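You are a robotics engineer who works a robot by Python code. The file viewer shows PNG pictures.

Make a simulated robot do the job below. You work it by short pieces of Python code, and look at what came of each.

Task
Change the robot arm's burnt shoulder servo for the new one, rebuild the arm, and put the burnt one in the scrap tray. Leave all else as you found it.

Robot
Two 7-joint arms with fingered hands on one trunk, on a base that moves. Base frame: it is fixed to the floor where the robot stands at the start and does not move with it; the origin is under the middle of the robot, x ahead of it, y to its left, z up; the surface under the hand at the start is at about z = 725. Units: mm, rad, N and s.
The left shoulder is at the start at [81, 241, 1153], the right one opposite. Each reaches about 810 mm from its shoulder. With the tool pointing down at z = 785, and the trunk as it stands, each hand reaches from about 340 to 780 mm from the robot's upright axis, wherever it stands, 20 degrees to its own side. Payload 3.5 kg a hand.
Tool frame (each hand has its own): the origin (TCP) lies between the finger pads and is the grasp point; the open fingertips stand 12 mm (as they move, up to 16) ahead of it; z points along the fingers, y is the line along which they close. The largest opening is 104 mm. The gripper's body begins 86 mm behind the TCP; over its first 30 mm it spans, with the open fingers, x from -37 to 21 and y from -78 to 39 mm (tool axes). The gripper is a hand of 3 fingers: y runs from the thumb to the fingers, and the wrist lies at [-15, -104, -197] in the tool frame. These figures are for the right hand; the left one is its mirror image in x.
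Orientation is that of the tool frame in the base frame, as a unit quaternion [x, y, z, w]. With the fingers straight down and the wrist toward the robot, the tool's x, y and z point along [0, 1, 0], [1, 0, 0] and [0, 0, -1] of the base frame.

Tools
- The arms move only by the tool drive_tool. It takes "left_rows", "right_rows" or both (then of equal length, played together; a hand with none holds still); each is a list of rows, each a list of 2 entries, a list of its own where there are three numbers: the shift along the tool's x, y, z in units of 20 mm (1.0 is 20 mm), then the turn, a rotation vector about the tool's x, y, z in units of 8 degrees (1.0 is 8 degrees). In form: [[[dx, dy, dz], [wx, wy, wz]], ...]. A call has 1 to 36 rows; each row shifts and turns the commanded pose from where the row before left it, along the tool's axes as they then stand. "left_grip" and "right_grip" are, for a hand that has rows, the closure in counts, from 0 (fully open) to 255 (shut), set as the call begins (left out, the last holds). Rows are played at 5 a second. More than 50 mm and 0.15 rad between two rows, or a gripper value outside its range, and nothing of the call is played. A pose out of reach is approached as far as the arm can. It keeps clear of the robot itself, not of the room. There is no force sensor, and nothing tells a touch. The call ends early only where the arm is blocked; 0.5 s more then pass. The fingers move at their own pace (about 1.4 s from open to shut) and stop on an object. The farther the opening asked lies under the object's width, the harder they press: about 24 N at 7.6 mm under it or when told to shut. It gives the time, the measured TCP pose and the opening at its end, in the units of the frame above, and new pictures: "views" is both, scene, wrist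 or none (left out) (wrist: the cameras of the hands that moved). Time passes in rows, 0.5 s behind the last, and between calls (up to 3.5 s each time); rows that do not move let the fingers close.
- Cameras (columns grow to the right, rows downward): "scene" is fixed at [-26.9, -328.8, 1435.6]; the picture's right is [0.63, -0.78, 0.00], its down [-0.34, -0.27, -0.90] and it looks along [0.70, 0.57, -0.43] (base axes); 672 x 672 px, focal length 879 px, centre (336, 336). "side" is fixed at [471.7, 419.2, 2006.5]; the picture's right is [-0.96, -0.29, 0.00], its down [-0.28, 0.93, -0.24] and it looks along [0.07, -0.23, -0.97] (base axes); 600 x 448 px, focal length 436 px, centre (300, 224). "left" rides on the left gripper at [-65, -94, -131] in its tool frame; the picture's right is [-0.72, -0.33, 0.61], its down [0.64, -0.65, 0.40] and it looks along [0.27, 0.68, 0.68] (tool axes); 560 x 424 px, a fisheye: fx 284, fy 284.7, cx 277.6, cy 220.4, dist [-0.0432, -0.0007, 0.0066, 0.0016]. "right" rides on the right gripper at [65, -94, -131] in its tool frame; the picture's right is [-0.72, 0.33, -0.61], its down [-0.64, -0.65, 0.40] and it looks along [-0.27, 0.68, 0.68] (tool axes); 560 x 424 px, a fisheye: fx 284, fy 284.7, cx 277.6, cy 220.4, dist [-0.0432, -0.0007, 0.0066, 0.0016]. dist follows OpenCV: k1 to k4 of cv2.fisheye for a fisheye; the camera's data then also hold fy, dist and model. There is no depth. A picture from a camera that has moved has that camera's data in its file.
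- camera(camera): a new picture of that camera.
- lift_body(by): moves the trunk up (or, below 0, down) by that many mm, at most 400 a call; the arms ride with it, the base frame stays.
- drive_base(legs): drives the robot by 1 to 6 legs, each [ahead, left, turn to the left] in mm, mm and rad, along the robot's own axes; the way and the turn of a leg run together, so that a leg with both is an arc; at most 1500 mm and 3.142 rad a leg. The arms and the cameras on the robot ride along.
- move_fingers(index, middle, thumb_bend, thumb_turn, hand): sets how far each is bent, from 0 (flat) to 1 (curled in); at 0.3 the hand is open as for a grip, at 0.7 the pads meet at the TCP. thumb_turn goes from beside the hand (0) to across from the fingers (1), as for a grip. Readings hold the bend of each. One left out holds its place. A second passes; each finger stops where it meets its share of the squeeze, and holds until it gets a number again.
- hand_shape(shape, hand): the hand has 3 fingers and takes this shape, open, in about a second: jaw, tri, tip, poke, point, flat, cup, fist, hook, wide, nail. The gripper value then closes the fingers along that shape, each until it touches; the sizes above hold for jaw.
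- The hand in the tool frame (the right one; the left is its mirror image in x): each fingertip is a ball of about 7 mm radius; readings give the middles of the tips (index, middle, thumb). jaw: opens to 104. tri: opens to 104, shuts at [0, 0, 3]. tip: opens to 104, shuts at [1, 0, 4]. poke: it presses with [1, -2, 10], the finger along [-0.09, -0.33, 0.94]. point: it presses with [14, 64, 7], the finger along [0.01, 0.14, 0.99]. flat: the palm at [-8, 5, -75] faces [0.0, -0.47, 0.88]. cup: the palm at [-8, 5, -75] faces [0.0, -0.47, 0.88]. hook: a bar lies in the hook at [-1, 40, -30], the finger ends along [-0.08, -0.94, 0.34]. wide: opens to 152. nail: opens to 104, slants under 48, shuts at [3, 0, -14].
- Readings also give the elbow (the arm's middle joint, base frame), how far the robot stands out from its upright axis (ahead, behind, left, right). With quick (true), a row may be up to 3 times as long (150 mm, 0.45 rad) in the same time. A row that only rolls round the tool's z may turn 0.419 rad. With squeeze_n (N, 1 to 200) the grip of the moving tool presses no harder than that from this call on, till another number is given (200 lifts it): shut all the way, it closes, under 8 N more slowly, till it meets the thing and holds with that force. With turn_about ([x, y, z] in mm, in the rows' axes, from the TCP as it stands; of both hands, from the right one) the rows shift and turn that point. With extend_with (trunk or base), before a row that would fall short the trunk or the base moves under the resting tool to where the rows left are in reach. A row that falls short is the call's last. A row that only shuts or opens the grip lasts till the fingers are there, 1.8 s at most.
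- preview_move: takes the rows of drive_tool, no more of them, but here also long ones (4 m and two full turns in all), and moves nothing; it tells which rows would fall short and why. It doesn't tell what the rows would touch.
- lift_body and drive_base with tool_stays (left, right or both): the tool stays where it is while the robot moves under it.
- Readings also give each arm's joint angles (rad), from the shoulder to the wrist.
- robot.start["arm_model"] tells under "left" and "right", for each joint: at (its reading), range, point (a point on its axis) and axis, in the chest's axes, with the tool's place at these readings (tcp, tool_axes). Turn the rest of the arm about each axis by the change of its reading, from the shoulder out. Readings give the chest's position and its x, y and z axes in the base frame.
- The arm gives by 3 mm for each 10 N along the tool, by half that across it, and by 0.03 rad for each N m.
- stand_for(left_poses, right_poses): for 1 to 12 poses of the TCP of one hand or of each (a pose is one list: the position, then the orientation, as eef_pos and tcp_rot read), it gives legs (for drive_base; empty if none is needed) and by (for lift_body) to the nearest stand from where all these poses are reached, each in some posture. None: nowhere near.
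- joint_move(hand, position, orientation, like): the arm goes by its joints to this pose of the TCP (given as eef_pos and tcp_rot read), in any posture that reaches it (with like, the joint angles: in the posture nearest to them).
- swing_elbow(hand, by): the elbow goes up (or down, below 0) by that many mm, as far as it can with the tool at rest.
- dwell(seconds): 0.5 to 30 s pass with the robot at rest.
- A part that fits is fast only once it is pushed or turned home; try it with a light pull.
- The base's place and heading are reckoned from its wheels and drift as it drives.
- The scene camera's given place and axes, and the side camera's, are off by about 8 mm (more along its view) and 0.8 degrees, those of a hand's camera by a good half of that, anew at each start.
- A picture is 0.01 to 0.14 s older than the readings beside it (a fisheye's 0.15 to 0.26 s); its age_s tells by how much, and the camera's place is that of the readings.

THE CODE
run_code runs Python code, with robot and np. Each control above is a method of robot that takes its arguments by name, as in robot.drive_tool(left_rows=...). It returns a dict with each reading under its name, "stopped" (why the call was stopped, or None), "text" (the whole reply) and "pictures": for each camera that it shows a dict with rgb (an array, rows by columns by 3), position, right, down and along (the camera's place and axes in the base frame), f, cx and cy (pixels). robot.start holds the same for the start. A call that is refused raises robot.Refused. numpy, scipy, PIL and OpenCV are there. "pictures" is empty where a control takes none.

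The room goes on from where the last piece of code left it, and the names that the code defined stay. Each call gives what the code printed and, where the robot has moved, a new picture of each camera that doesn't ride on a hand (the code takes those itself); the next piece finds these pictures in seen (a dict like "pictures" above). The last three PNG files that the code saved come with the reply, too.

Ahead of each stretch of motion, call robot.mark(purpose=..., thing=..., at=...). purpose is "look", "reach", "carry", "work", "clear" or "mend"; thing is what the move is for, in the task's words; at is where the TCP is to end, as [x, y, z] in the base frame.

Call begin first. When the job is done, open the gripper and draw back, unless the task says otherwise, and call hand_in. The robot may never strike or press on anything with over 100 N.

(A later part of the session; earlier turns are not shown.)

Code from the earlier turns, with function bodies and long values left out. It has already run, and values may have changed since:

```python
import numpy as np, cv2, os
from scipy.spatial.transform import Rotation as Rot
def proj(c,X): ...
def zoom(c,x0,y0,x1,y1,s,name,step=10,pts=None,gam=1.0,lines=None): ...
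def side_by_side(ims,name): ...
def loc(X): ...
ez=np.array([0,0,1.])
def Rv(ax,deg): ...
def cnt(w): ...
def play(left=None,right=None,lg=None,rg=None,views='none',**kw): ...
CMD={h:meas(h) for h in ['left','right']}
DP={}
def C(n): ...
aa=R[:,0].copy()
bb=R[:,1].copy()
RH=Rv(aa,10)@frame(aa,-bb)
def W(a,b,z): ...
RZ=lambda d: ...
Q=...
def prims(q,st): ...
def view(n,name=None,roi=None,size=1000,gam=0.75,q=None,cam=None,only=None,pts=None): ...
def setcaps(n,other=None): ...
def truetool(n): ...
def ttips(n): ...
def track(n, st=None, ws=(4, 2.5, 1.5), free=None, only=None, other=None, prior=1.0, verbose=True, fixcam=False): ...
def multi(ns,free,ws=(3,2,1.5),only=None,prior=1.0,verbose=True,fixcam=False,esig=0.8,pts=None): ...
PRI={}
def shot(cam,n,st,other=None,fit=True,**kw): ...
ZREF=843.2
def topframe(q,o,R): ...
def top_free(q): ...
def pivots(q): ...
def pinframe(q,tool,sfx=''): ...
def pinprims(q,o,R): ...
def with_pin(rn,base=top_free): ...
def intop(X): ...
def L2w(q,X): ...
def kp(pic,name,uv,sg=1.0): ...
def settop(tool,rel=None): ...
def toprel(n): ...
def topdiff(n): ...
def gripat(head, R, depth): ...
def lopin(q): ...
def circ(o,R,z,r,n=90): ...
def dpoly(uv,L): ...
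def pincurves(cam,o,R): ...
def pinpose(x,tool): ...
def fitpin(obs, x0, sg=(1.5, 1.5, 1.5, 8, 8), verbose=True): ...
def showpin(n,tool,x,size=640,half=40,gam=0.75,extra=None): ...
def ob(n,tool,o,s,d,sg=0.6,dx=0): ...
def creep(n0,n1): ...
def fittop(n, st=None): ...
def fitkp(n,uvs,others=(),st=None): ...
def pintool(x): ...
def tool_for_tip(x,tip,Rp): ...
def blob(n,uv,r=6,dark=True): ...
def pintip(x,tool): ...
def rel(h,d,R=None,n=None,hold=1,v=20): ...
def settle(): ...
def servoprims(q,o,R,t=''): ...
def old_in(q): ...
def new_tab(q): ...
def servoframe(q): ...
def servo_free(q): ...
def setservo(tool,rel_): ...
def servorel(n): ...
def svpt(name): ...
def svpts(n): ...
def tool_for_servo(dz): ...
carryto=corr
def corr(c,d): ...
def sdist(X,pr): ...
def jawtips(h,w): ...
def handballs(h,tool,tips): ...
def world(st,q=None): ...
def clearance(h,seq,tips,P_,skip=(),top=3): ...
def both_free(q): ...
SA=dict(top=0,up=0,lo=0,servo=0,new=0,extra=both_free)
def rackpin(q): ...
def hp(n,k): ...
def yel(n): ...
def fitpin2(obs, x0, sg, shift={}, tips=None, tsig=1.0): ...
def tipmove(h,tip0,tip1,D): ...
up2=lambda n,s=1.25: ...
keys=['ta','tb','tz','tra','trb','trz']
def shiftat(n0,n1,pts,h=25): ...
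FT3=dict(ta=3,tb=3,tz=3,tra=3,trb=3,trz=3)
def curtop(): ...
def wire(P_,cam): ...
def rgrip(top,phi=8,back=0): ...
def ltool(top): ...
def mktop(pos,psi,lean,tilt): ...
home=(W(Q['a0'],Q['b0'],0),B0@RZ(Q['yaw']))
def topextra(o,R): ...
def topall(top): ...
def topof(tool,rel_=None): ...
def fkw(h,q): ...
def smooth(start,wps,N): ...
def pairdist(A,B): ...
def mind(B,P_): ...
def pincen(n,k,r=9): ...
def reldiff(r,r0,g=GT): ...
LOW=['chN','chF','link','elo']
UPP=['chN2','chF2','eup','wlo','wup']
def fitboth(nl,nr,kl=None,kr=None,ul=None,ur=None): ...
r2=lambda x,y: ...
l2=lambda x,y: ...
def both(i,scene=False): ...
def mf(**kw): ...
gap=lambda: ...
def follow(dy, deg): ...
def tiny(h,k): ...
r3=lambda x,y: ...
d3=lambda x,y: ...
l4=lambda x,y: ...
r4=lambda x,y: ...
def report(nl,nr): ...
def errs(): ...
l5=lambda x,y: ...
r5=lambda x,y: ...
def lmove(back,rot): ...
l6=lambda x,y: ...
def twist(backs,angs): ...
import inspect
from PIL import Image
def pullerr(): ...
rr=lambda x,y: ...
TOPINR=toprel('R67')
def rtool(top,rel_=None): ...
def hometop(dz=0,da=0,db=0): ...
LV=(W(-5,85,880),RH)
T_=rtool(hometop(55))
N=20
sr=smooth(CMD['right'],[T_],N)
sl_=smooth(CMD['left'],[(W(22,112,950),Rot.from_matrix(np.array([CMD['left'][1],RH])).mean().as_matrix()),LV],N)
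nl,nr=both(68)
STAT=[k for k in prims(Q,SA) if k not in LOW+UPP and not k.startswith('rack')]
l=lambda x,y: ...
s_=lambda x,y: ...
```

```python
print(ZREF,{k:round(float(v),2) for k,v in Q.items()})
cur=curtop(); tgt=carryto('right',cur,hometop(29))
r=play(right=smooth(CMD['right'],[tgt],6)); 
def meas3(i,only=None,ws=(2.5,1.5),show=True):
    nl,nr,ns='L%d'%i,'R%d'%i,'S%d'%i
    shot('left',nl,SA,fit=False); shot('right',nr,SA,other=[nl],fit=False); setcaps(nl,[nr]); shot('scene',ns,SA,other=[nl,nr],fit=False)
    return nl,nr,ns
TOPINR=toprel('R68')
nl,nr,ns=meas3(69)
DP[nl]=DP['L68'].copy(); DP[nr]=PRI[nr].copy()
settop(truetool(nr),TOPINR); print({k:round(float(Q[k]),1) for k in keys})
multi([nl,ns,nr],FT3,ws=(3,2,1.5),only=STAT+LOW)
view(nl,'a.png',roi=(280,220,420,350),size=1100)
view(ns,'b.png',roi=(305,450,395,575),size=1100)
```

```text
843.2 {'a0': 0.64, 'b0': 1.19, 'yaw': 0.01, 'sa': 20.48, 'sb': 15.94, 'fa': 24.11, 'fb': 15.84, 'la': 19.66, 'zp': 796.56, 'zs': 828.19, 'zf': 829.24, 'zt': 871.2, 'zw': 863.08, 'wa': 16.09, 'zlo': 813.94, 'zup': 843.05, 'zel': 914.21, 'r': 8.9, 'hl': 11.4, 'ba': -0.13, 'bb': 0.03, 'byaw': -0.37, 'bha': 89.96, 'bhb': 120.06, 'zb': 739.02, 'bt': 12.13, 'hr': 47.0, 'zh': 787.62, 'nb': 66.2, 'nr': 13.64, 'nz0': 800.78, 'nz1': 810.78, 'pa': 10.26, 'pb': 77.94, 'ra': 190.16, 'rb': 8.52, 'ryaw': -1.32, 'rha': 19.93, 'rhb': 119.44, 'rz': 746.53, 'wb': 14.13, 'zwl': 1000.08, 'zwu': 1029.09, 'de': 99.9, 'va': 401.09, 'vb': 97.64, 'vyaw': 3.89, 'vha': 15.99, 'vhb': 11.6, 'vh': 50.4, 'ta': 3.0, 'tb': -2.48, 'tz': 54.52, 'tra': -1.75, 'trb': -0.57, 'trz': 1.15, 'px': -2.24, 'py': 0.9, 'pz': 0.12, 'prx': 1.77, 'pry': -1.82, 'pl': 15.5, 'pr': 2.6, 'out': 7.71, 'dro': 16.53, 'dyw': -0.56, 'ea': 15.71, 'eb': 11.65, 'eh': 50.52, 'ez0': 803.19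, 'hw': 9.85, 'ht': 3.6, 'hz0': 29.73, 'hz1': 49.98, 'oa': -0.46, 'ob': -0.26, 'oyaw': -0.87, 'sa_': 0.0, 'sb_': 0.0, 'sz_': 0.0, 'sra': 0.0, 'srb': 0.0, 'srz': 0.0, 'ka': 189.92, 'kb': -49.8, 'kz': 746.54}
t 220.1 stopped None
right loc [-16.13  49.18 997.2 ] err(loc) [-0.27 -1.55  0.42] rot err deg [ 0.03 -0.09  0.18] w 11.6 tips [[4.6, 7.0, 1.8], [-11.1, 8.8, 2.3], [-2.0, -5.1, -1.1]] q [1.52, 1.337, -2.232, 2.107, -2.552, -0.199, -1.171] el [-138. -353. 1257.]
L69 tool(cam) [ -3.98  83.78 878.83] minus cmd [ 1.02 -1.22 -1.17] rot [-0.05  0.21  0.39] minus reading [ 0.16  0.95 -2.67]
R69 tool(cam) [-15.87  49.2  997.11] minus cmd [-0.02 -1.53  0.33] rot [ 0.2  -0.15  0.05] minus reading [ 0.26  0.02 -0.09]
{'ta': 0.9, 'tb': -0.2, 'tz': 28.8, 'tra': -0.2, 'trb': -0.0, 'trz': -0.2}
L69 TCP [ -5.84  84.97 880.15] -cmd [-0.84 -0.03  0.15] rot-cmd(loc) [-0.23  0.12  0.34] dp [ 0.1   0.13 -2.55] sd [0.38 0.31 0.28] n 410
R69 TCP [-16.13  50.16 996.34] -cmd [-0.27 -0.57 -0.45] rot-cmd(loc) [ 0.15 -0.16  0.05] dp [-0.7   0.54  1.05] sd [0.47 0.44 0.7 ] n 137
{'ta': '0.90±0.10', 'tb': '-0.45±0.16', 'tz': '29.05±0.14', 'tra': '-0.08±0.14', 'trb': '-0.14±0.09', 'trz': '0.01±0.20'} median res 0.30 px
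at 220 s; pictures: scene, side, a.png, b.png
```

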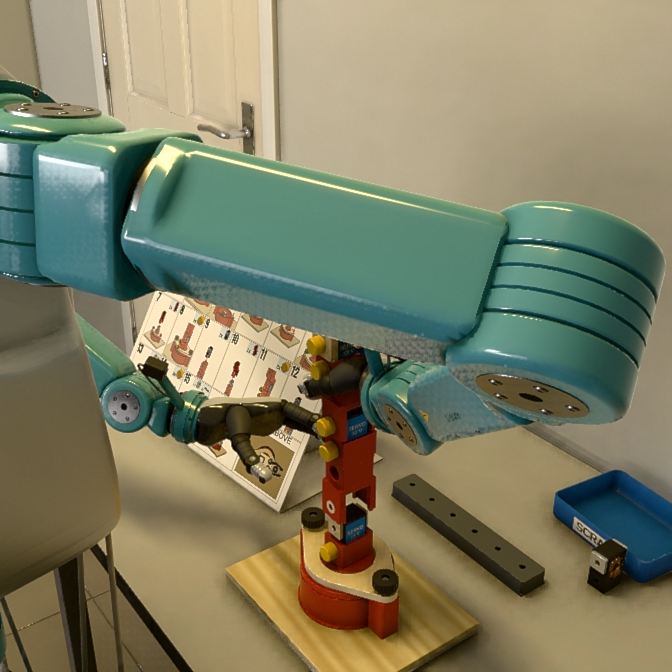

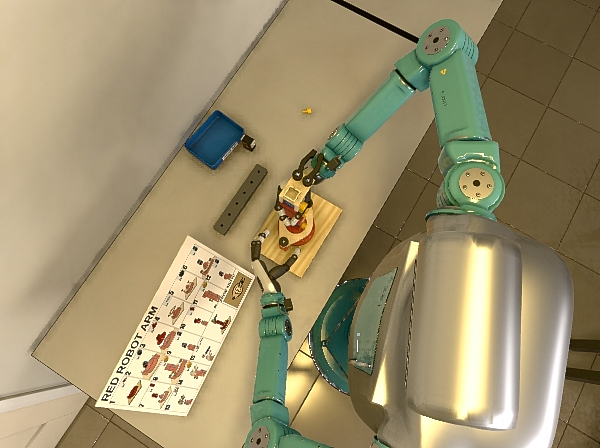

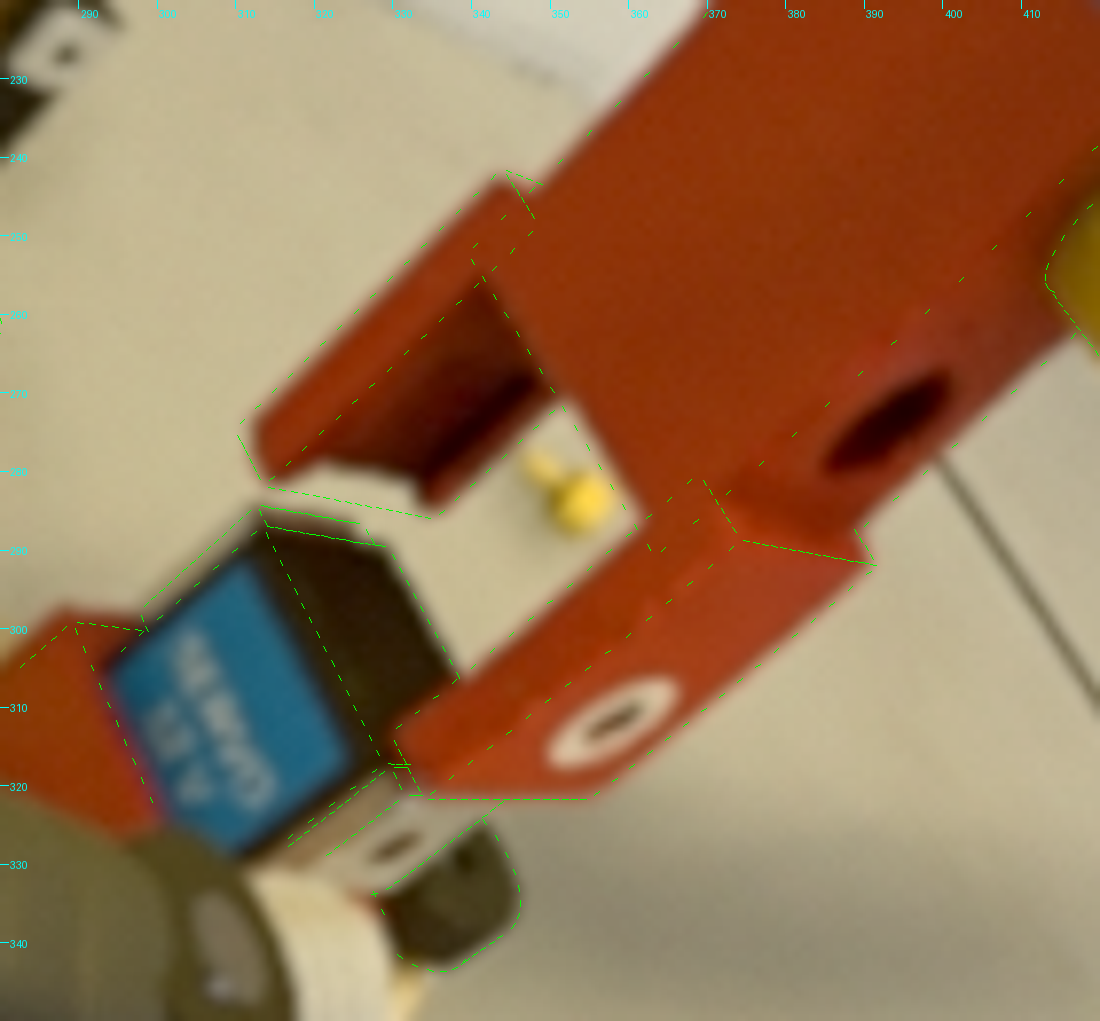

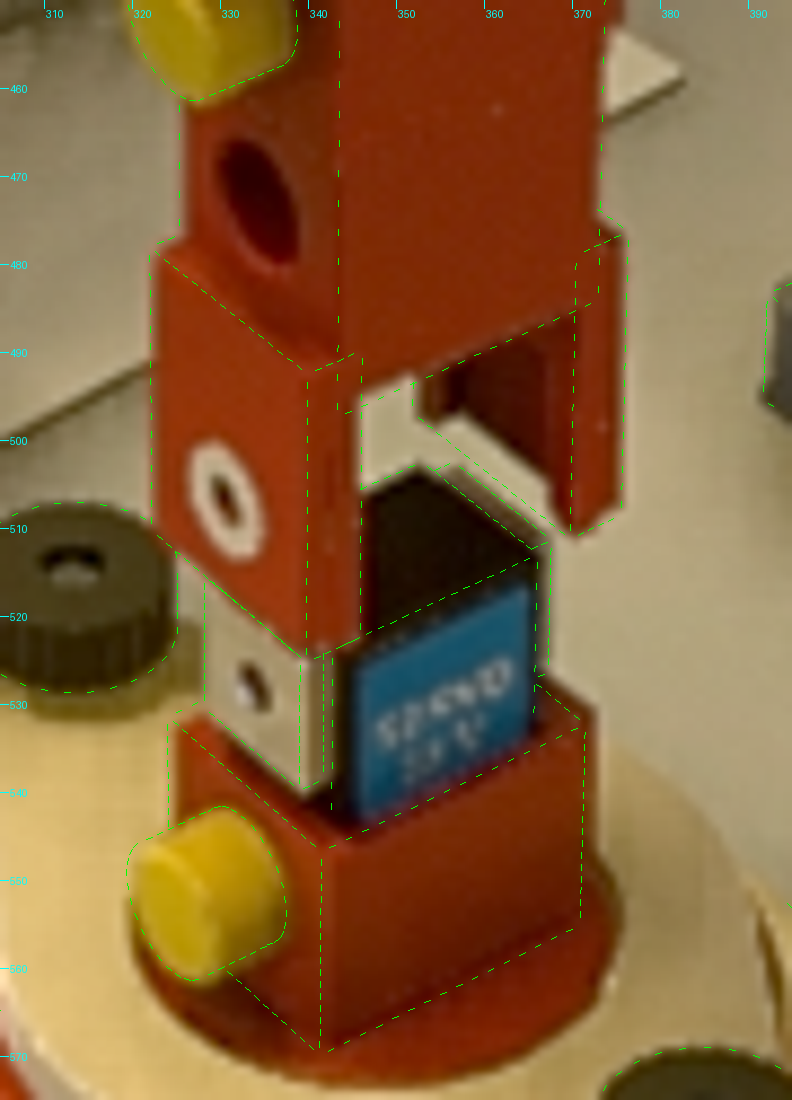

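```python
src=inspect.getsource(prims); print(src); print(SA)
Qs=dict(Q)
multi([nl,ns,nr,'L68','S68'],{'sa_':1,'sb_':1,'srz':2,'sra':2,'srb':2,'sz_':0.5},ws=(2,1.5),only=['sv','hn','hf'],fixcam=True) if SA.get('sv')=='free' else multi([nl,ns,'L68','S68'],{'oa':1,'ob':1,'oyaw':2},ws=(2,1.5),only=['sv','hn','hf'],fixcam=True)
```

```text
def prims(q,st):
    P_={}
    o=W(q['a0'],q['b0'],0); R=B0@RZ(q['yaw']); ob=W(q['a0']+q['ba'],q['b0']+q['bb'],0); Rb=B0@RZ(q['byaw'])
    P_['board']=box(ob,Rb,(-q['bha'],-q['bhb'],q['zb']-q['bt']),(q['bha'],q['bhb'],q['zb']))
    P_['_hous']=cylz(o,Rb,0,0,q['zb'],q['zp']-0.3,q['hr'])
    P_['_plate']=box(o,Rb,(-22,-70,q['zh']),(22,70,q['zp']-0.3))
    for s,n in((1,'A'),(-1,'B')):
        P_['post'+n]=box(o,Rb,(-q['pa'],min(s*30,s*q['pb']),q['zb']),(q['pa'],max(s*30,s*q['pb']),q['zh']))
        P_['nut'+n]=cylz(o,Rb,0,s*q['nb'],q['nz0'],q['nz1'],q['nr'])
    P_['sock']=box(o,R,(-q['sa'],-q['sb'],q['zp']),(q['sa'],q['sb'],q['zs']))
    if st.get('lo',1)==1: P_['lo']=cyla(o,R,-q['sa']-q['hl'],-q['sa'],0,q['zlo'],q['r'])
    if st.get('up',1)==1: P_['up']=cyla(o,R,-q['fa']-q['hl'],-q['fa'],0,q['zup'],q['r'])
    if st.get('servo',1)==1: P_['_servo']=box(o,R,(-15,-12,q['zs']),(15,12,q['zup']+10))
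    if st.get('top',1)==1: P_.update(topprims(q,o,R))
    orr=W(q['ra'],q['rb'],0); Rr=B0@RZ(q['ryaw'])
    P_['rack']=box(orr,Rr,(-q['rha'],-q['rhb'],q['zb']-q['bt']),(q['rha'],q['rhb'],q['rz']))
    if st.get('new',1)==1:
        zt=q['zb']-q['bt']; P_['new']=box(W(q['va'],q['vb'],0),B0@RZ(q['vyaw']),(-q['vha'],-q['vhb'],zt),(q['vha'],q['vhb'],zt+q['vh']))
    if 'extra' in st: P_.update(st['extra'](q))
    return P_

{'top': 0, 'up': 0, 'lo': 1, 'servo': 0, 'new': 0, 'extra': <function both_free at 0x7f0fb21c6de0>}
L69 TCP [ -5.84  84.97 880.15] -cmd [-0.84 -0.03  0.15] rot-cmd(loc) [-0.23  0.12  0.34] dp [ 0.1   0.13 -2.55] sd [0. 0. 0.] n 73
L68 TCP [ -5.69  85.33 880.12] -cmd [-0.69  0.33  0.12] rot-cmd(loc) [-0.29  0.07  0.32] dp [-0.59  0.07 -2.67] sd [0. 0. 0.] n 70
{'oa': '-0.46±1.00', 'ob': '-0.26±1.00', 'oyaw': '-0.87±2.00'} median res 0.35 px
at 220 s; pictures: none, as the robot has not moved
```

```python
multi([nl,ns,nr,'L68','S68'],{'sa_':1,'sb_':1,'srz':2,'sra':2,'srb':2,'sz_':0.5},ws=(2,1.5),only=['sv','hn','hf'],fixcam=True)
fit_sv={k:Q[k] for k in ('sa_','sb_','srz','sra','srb','sz_')}
multi([nl,ns,nr],FT3,ws=(2,1.5),only=['chN','chF'],fixcam=True)
```

```text
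L69 TCP [ -5.84  84.97 880.15] -cmd [-0.84 -0.03  0.15] rot-cmd(loc) [-0.23  0.12  0.34] dp [ 0.1   0.13 -2.55] sd [0. 0. 0.] n 70
R69 TCP [-16.13  50.16 996.34] -cmd [-0.27 -0.57 -0.45] rot-cmd(loc) [ 0.15 -0.16  0.05] dp [-0.7   0.54  1.05] sd [0. 0. 0.] n 0
L68 TCP [ -5.69  85.33 880.12] -cmd [-0.69  0.33  0.12] rot-cmd(loc) [-0.29  0.07  0.32] dp [-0.59  0.07 -2.67] sd [0. 0. 0.] n 73
{'sa_': '0.02±0.27', 'sb_': '-0.51±0.41', 'srz': '0.68±0.31', 'sra': '0.19±0.56', 'srb': '0.07±0.36', 'sz_': '-0.18±0.11'} median res 0.38 px
L69 TCP [ -5.84  84.97 880.15] -cmd [-0.84 -0.03  0.15] rot-cmd(loc) [-0.23  0.12  0.34] dp [ 0.1   0.13 -2.55] sd [0. 0. 0.] n 128
R69 TCP [-16.13  50.16 996.34] -cmd [-0.27 -0.57 -0.45] rot-cmd(loc) [ 0.15 -0.16  0.05] dp [-0.7   0.54  1.05] sd [0. 0. 0.] n 45
{'ta': '0.80±0.07', 'tb': '-0.48±0.14', 'tz': '29.53±0.14', 'tra': '-0.30±0.41', 'trb': '0.53±0.18', 'trz': '-0.19±0.22'} median res 0.29 px
at 220 s; pictures: none, as the robot has not moved
```

```python
for k in fit_sv: Q[k]=0.0
Q.update(ta=0.85,tb=-0.45,tz=29.1,tra=-0.1,trb=0.0,trz=0.0); cur=curtop(); TOPINR=toprel('R69')
def ht(dz): return home[0]+ez*dz+bb*(-0.35),home[1]@Rv([0,0,1],0.3)
seq=[carryto('right',cur,ht(z)) for z in (28.5,27,25,23,21,19,17)]
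r=play(right=seq)
nl,nr,ns=meas3(70)
DP[nl]=DP['L69'].copy(); DP[nr]=PRI[nr].copy()
settop(truetool(nr),TOPINR); print({k:round(float(Q[k]),1) for k in keys})
multi([nl,ns,nr],FT3,ws=(3,2,1.5),only=STAT+LOW)
view(nl,'a.png',roi=(280,220,420,350),size=900)
view(ns,'b.png',roi=(305,450,395,575),size=900)
```

```text
t 221.7 stopped None
right loc [-16.68  48.52 987.7 ] err(loc) [ 0.28 -2.    2.93] rot err deg [ 0.1  -0.21  0.25] w 11.1 tips [[4.6, 7.0, 1.8], [-11.3, 8.0, 3.6], [-1.3, -5.9, -1.1]] q [1.468, 1.319, -2.204, 2.079, -2.531, -0.223, -1.208] el [-137. -346. 1251.]
L70 tool(cam) [ -4.26  83.79 879.08] minus cmd [ 0.74 -1.21 -0.92] rot [-0.06  0.19  0.39] minus reading [ 0.19  0.94 -2.52]
R70 tool(cam) [-16.8   47.89 986.52] minus cmd [ 0.17 -2.63  1.75] rot [ 0.2  -0.15  0.29] minus reading [-0.12 -0.63 -1.18]
{'ta': 0.6, 'tb': -1.8, 'tz': 19.7, 'tra': 0.1, 'trb': 0.1, 'trz': 0.5}
L70 TCP [ -5.66  84.5  880.07] -cmd [-0.66 -0.5   0.07] rot-cmd(loc) [-0.17  0.1   0.32] dp [ 0.24  0.1  -1.79] sd [0.4  0.32 0.3 ] n 377
R70 TCP [-17.65  50.03 987.3 ] -cmd [-0.68 -0.49  2.53] rot-cmd(loc) [ 0.36 -0.06  0.3 ] dp [-1.98  0.03  0.66] sd [0.47 0.44 0.69] n 135
{'ta': '0.51±0.10', 'tb': '0.07±0.16', 'tz': '22.32±0.15', 'tra': '0.30±0.15', 'trb': '-1.40±0.10', 'trz': '-0.05±0.21'} median res 0.31 px
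at 222 s; pictures: scene, side, a.png, b.png
```

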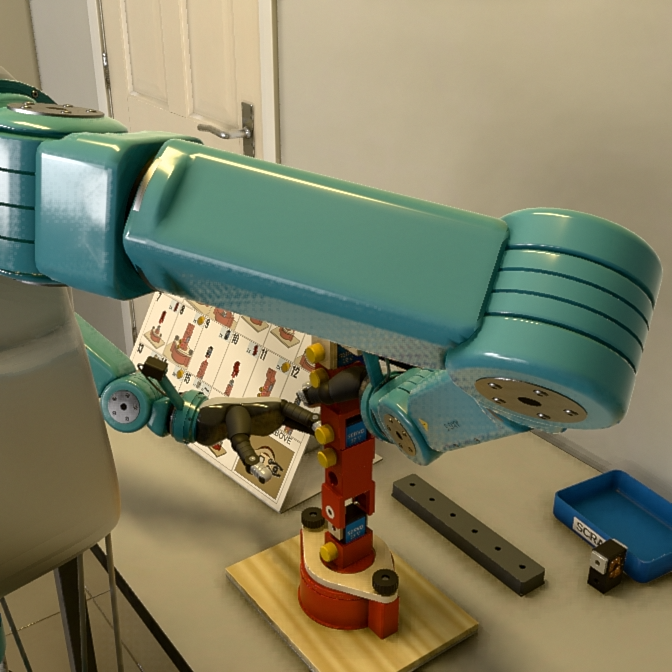

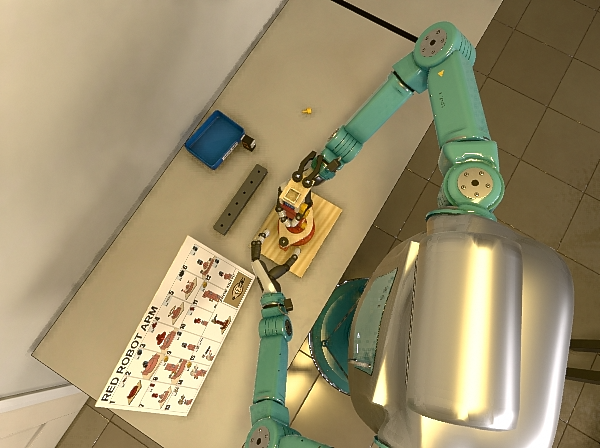

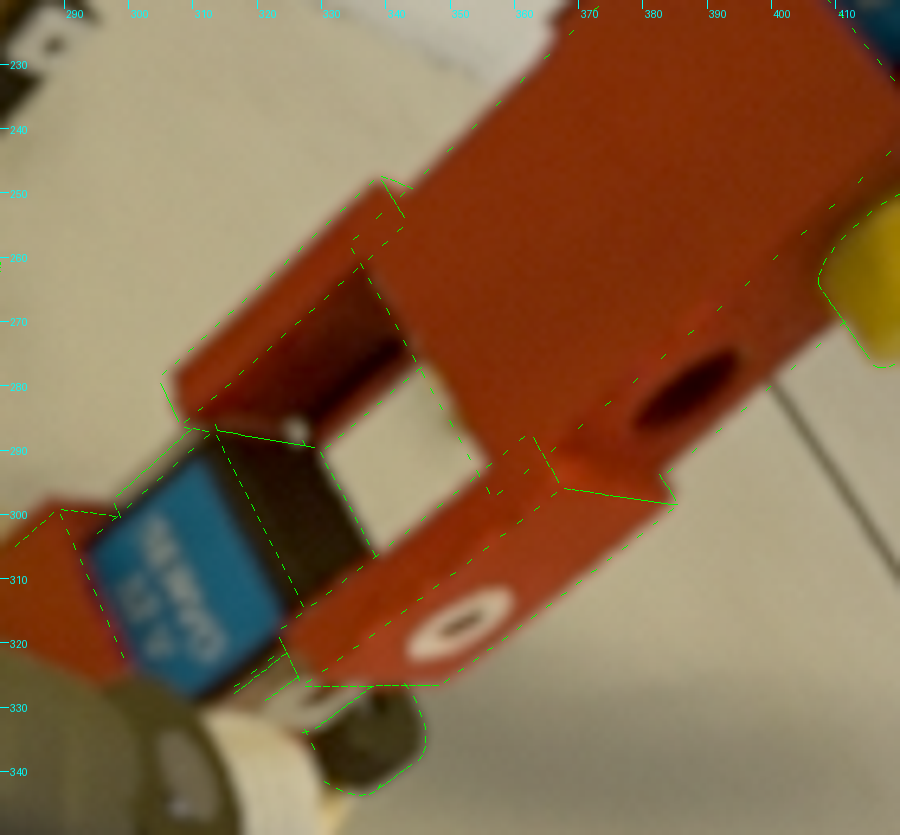

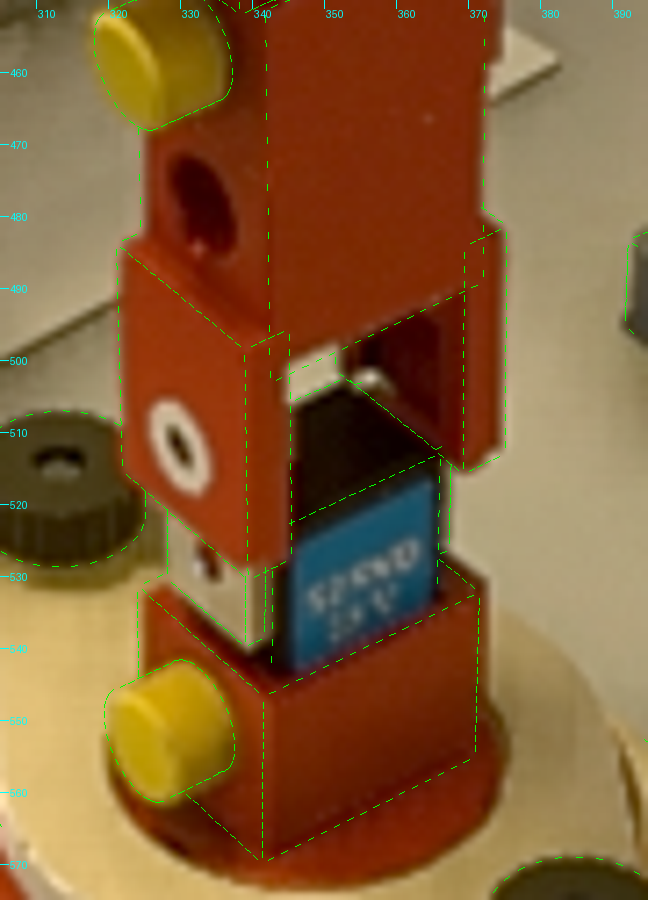

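```python
def avg(cam,n=6):
    return np.clip(np.mean([robot.camera(camera=cam)['pictures'][cam]['rgb'].astype(float) for i in range(n)],0),0,255).round().astype(np.uint8)
AL,AS,AR=avg('left'),avg('scene'),avg('right')
side_by_side([zoom(AL,292,265,362,340,11,None,gam=0.6),zoom(C('L69'),292,265,362,340,11,None,gam=0.6)],'a.png')
side_by_side([zoom(AS,318,490,380,550,12,None,gam=0.6),zoom(C('S69'),318,490,380,550,12,None,gam=0.6)],'b.png')
side_by_side([zoom(AR,360,305,430,375,11,None,gam=0.6),zoom(C('R69'),360,305,430,375,11,None,gam=0.6)],'c.png')
```

```text
at 222 s; pictures: a.png, b.png, c.png
```

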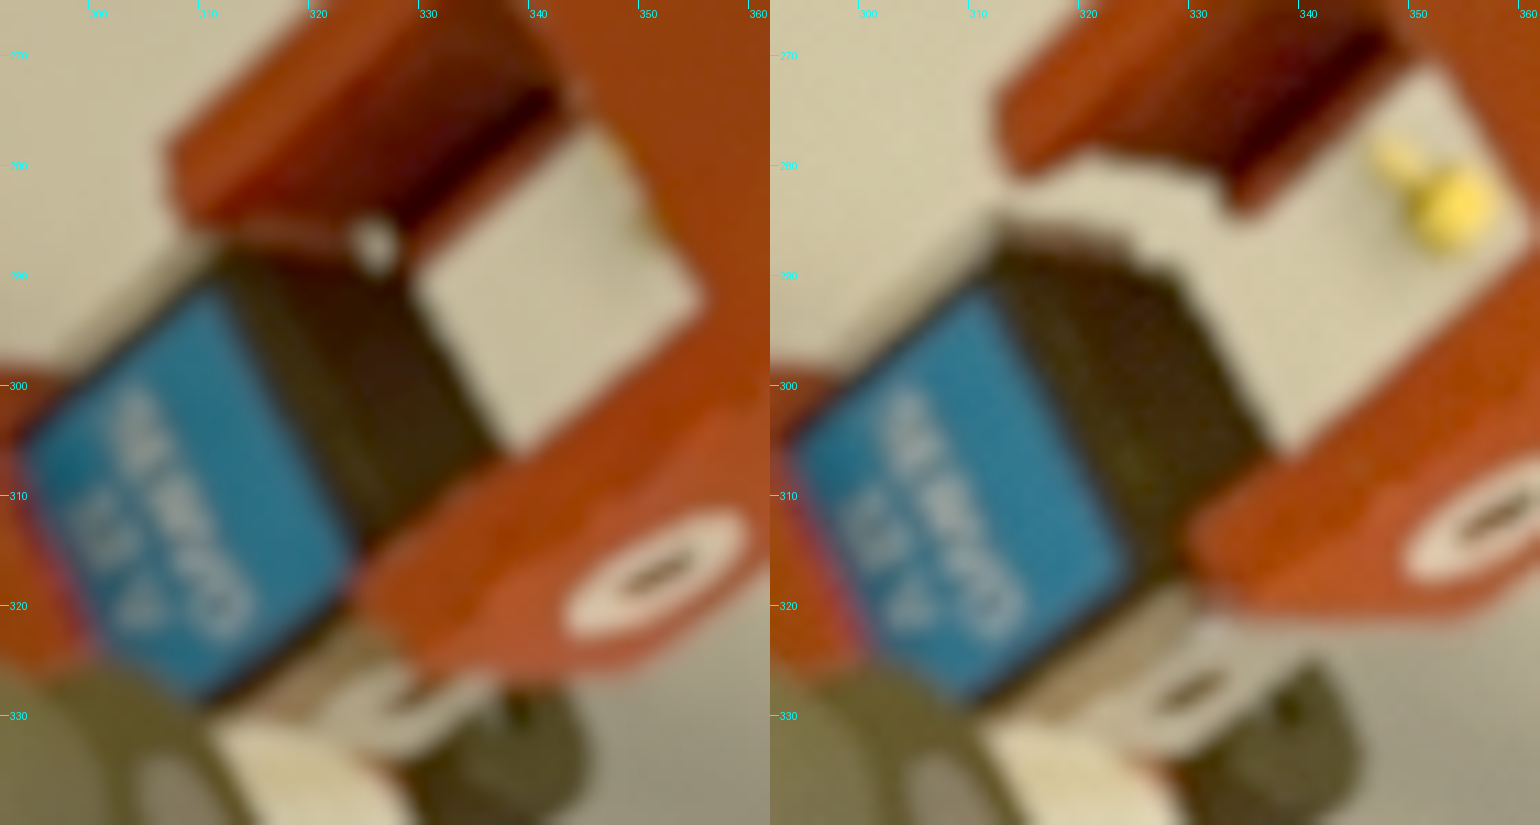

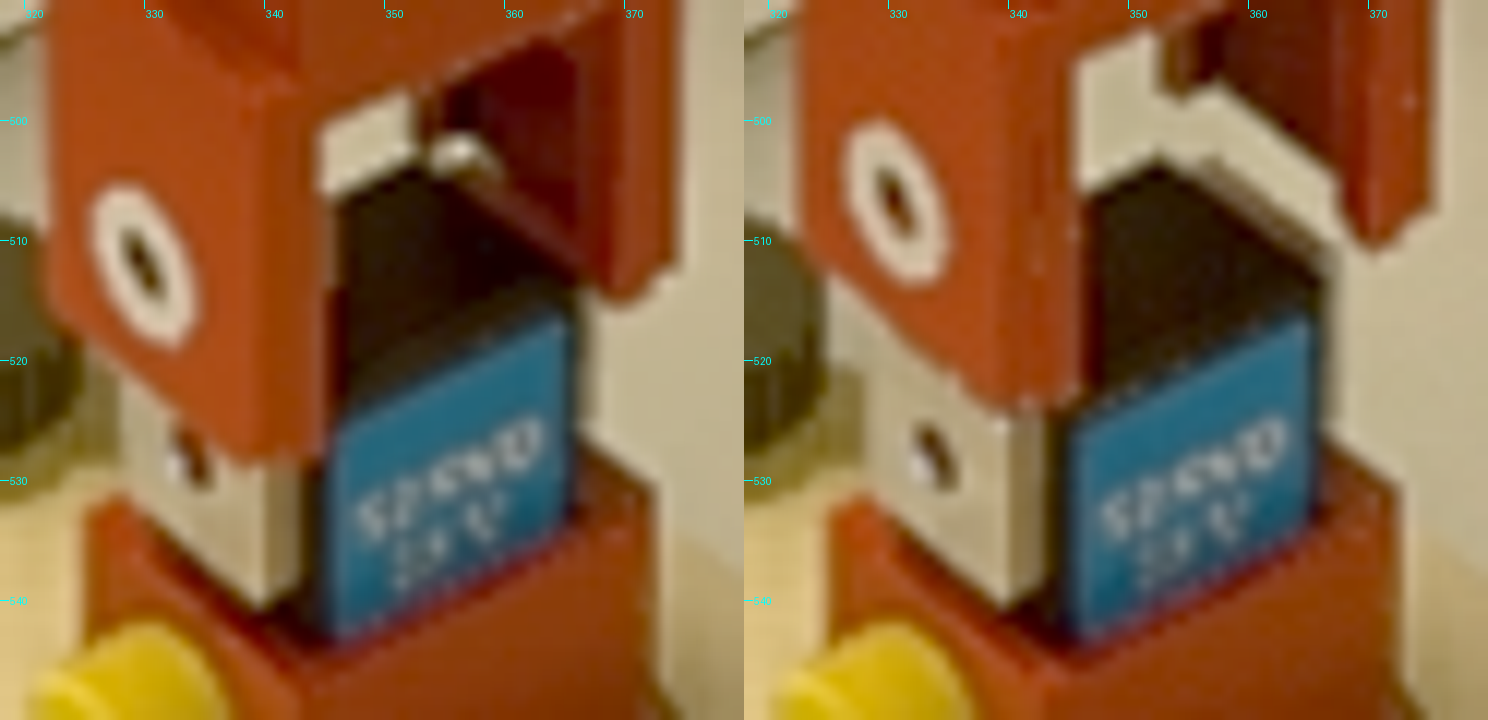

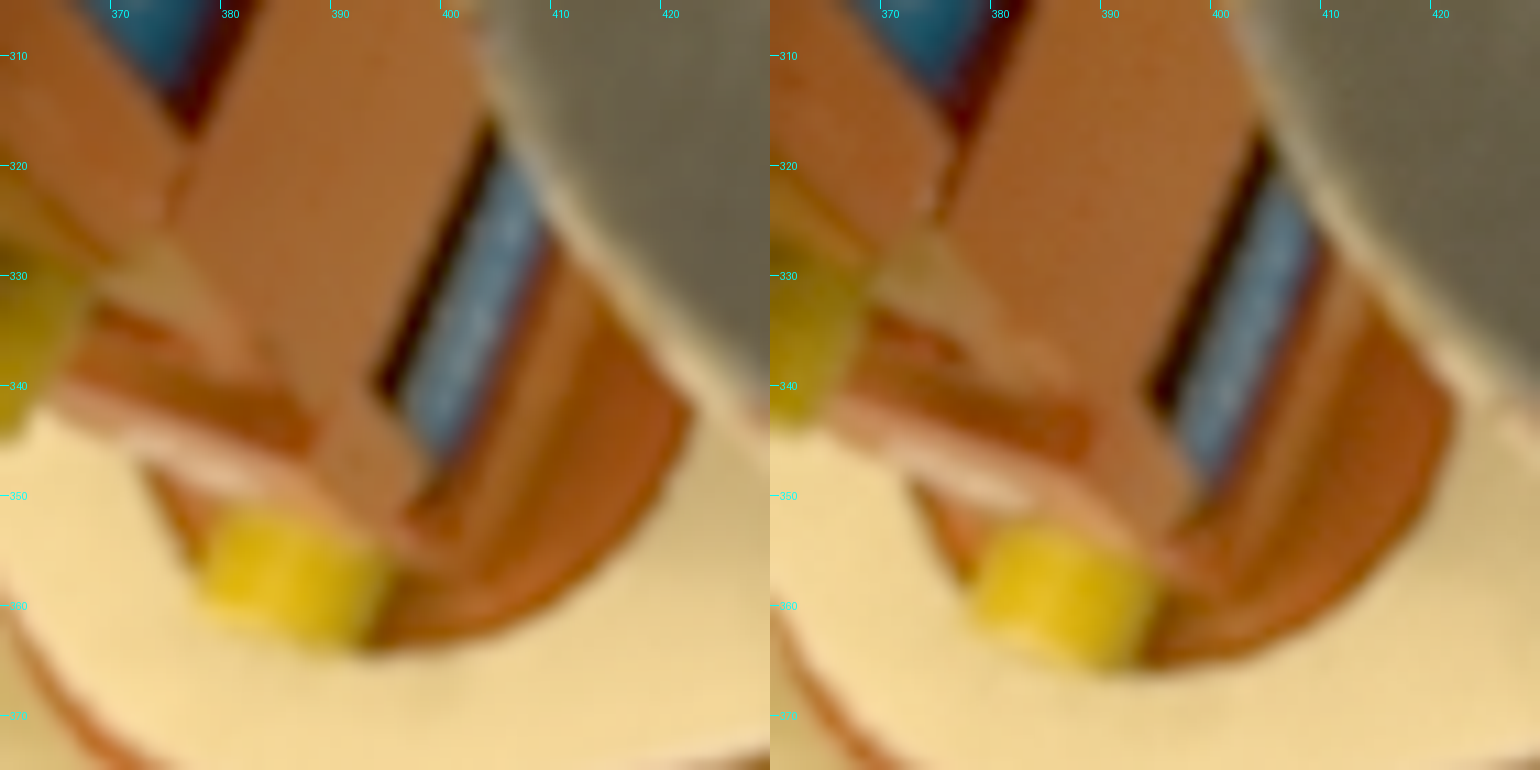

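```python
Q70={k:Q[k] for k in keys}
Q.update(ta=0.85,tb=-0.45,tz=29.3,tra=-0.1,trb=0.0,trz=0.0)
def outline(sg,w=10.3,d=20.0,z=829.2):
    return np.array([L2w(Q,np.array([sg*a_,b_,z])) for a_,b_ in [(24.1,15.8),(16.2,15.8),(16.2,w),(d,w),(d,-w),(16.2,-w),(16.2,-15.8),(24.1,-15.8),(24.1,15.8)]])
def horn(sg,t=3.6,hw=10,z=853.2):
    return np.array([W(Q['a0']+sg*a_,Q['b0']+b_,z) for a_,b_ in [(15.9,hw),(15.9+t,hw),(15.9+t,-hw),(15.9,-hw),(15.9,hw)]])
def ov(n,roi,s,img=None):
    c=C(n); return zoom(img if img is not None else c,*roi,s,None,gam=0.6,lines=[proj(c,X) for X in (outline(1),outline(-1),horn(1),horn(-1))])
side_by_side([ov('L69',(300,268,362,330),12),ov('S69',(318,490,380,545),12)],'a.png')
Q.update(ta=3.0,tb=-2.48,tz=54.52,tra=-1.75,trb=-0.57,trz=1.15)
side_by_side([ov('L68',(305,245,385,330),9),ov('S68',(318,468,385,545),11)],'b.png')
Q.update(Q70)
side_by_side([ov('L70',(300,268,362,330),12,AL),ov('S70',(318,490,380,545),12,AS)],'c.png')
```

```text
at 222 s; pictures: a.png, b.png, c.png
```

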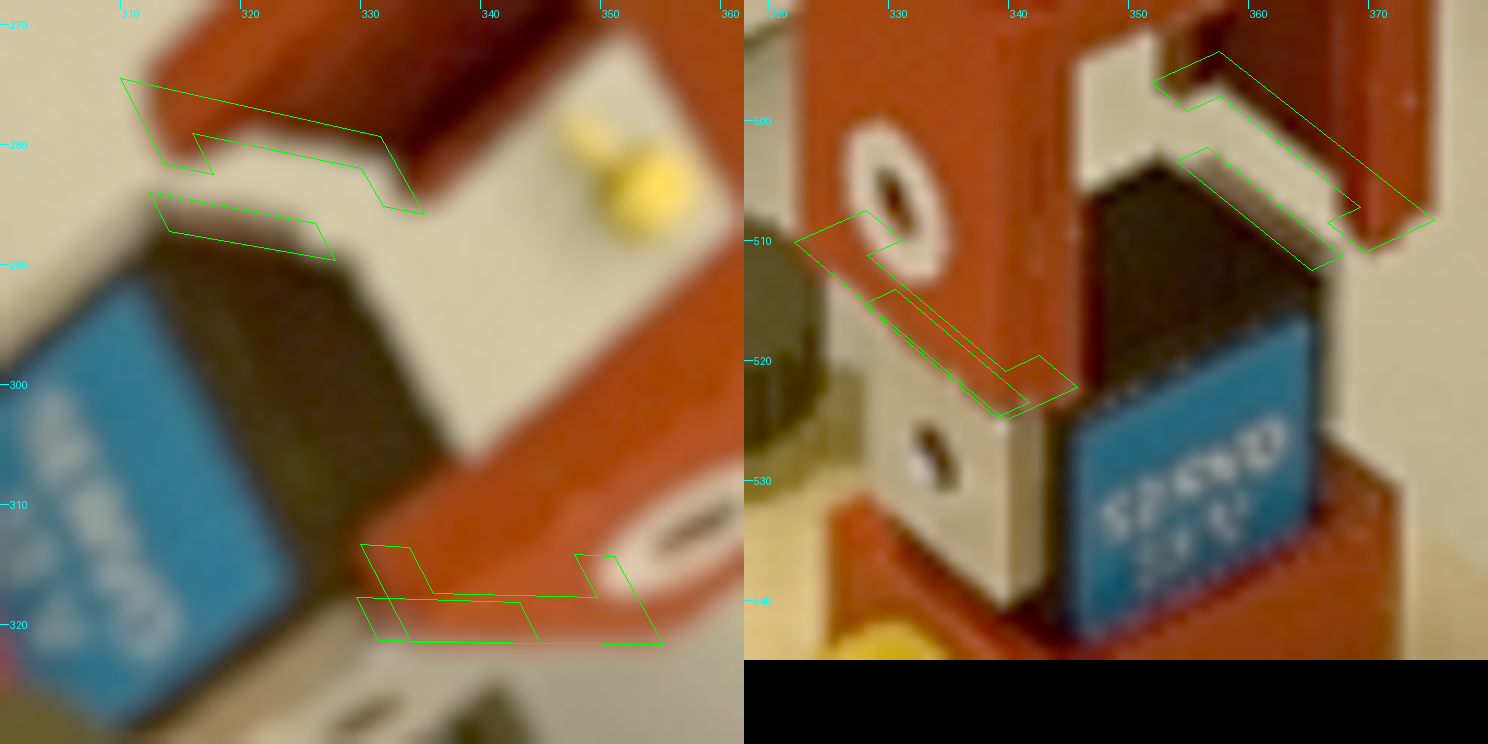

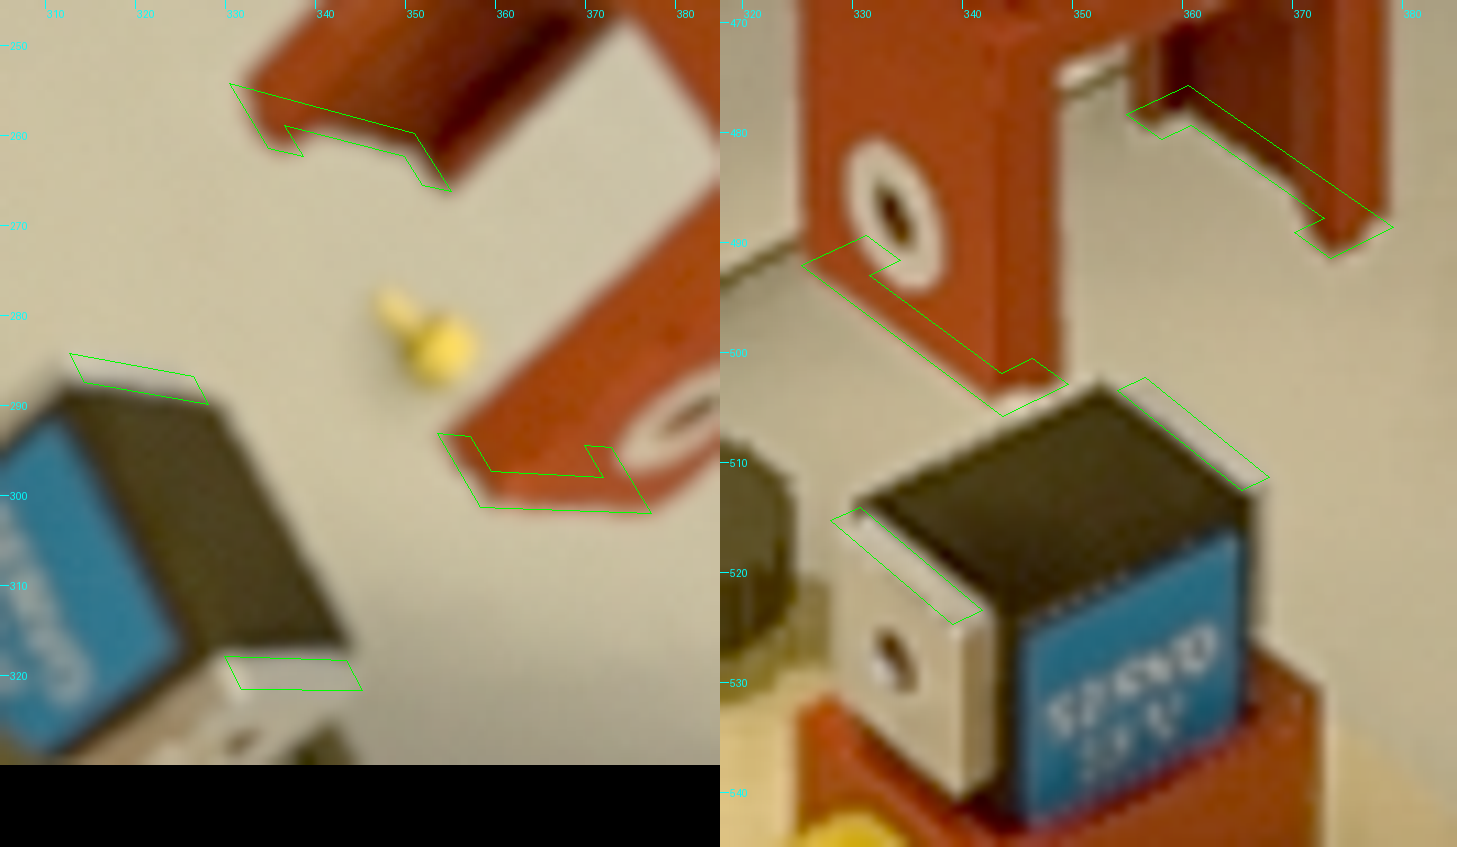

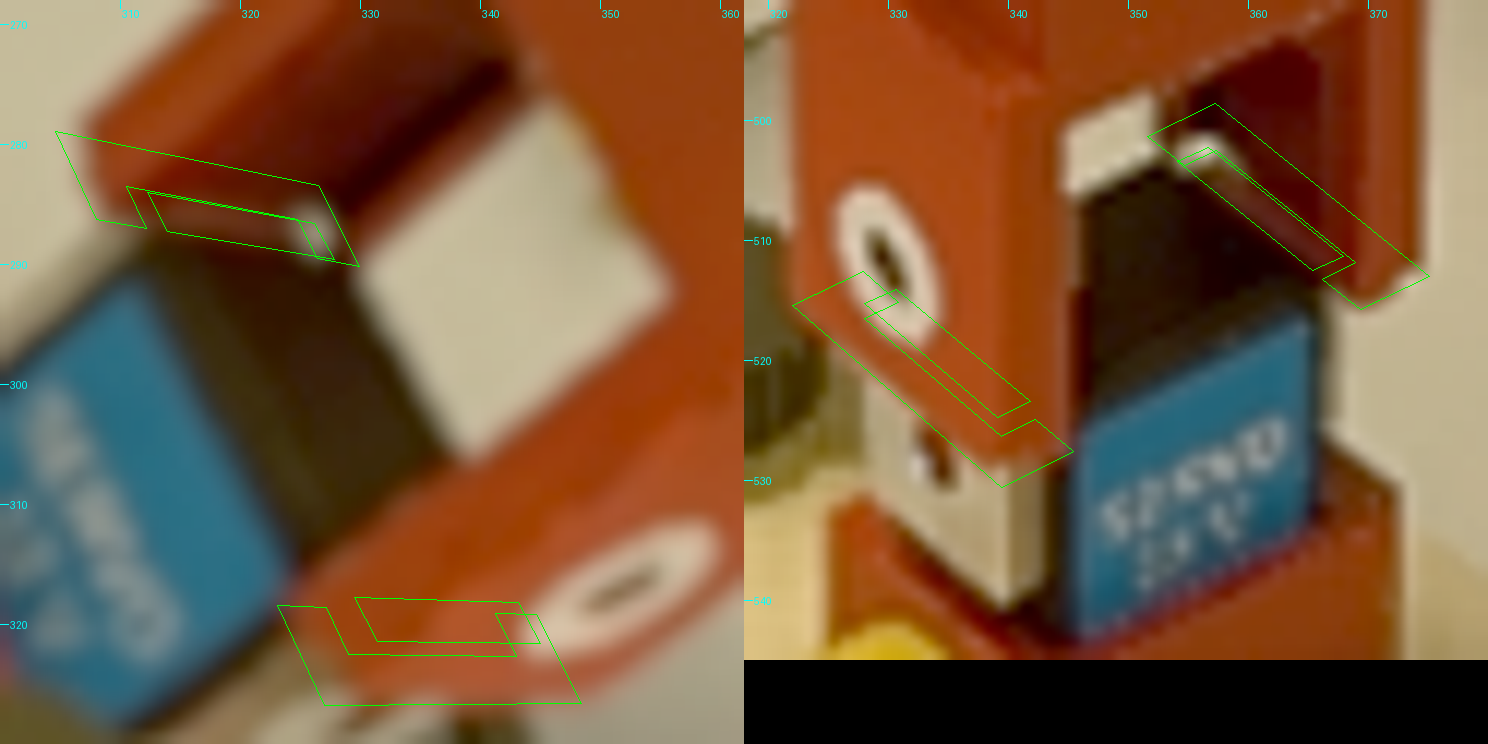

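```python
robot.mark(purpose='mend',thing="robot arm's upper part",at=list(map(float,rtool(hometop(26))[0])))
p,R=CMD['right']
r=play(right=[(p+ez*4,R),(p+ez*7.5,R),(p+ez*8.5-aa*1.0,R)])
def fit3(i,prev,parts=None):
    nl,nr,ns=meas3(i)
    DP[nl]=DP['L%d'%prev].copy(); DP[nr]=PRI[nr].copy()
    settop(truetool(nr),TOPINR); print({k:round(float(Q[k]),1) for k in keys})
    multi([nl,ns,nr],FT3,ws=(3,2,1.5),only=STAT+LOW)
    print('fork mouth',(loc(L2w(Q,np.array([0,0,829.2])))-[Q['a0'],Q['b0'],0]).round(2))
    side_by_side([view(nl,roi=(280,220,420,350),size=800),view(ns,roi=(305,450,395,575),size=740)],'a.png')
    return nl,nr,ns
TOPINR=toprel('R70')
nl,nr,ns=fit3(71,70)
```

```text
t 222.6 stopped None
right loc [-18.47  47.44 992.8 ] err(loc) [-0.5  -3.08 -0.47] rot err deg [ 0.21 -0.09  0.22] w 10.4 tips [[4.3, 7.7, 1.2], [-11.3, 8.0, 3.6], [-0.7, -5.4, -1.5]] q [1.508, 1.335, -2.234, 2.1, -2.557, -0.216, -1.176] el [-141. -352. 1254.]
L71 tool(cam) [ -3.92  83.59 878.73] minus cmd [ 1.08 -1.41 -1.27] rot [-0.05  0.2   0.39] minus reading [ 0.19  0.85 -2.57]
R71 tool(cam) [-19.38  47.72 994.2 ] minus cmd [-1.41 -2.81  0.93] rot [ 0.27 -0.11  0.22] minus reading [-0.91  0.27  1.4 ]
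{'ta': -0.9, 'tb': -2.6, 'tz': 28.6, 'tra': 0.2, 'trb': -1.4, 'trz': -0.1}
L71 TCP [ -4.53  82.87 878.52] -cmd [ 0.47 -2.13 -1.48] rot-cmd(loc) [-0.05  0.05  0.21] dp [0.34 0.67 0.13] sd [0.39 0.32 0.29] n 369
R71 TCP [-18.5   49.3  992.94] -cmd [-0.54 -1.22 -0.33] rot-cmd(loc) [ 0.32 -0.14  0.18] dp [-0.14  0.08  2.14] sd [0.48 0.45 0.7 ] n 100
{'ta': '-0.10±0.10', 'tb': '0.37±0.16', 'tz': '26.25±0.15', 'tra': '1.17±0.16', 'trb': '-0.81±0.10', 'trz': '0.99±0.22'} median res 0.35 px
fork mouth [  0.1    0.66 855.45]
at 223 s; pictures: scene, side, a.png
```

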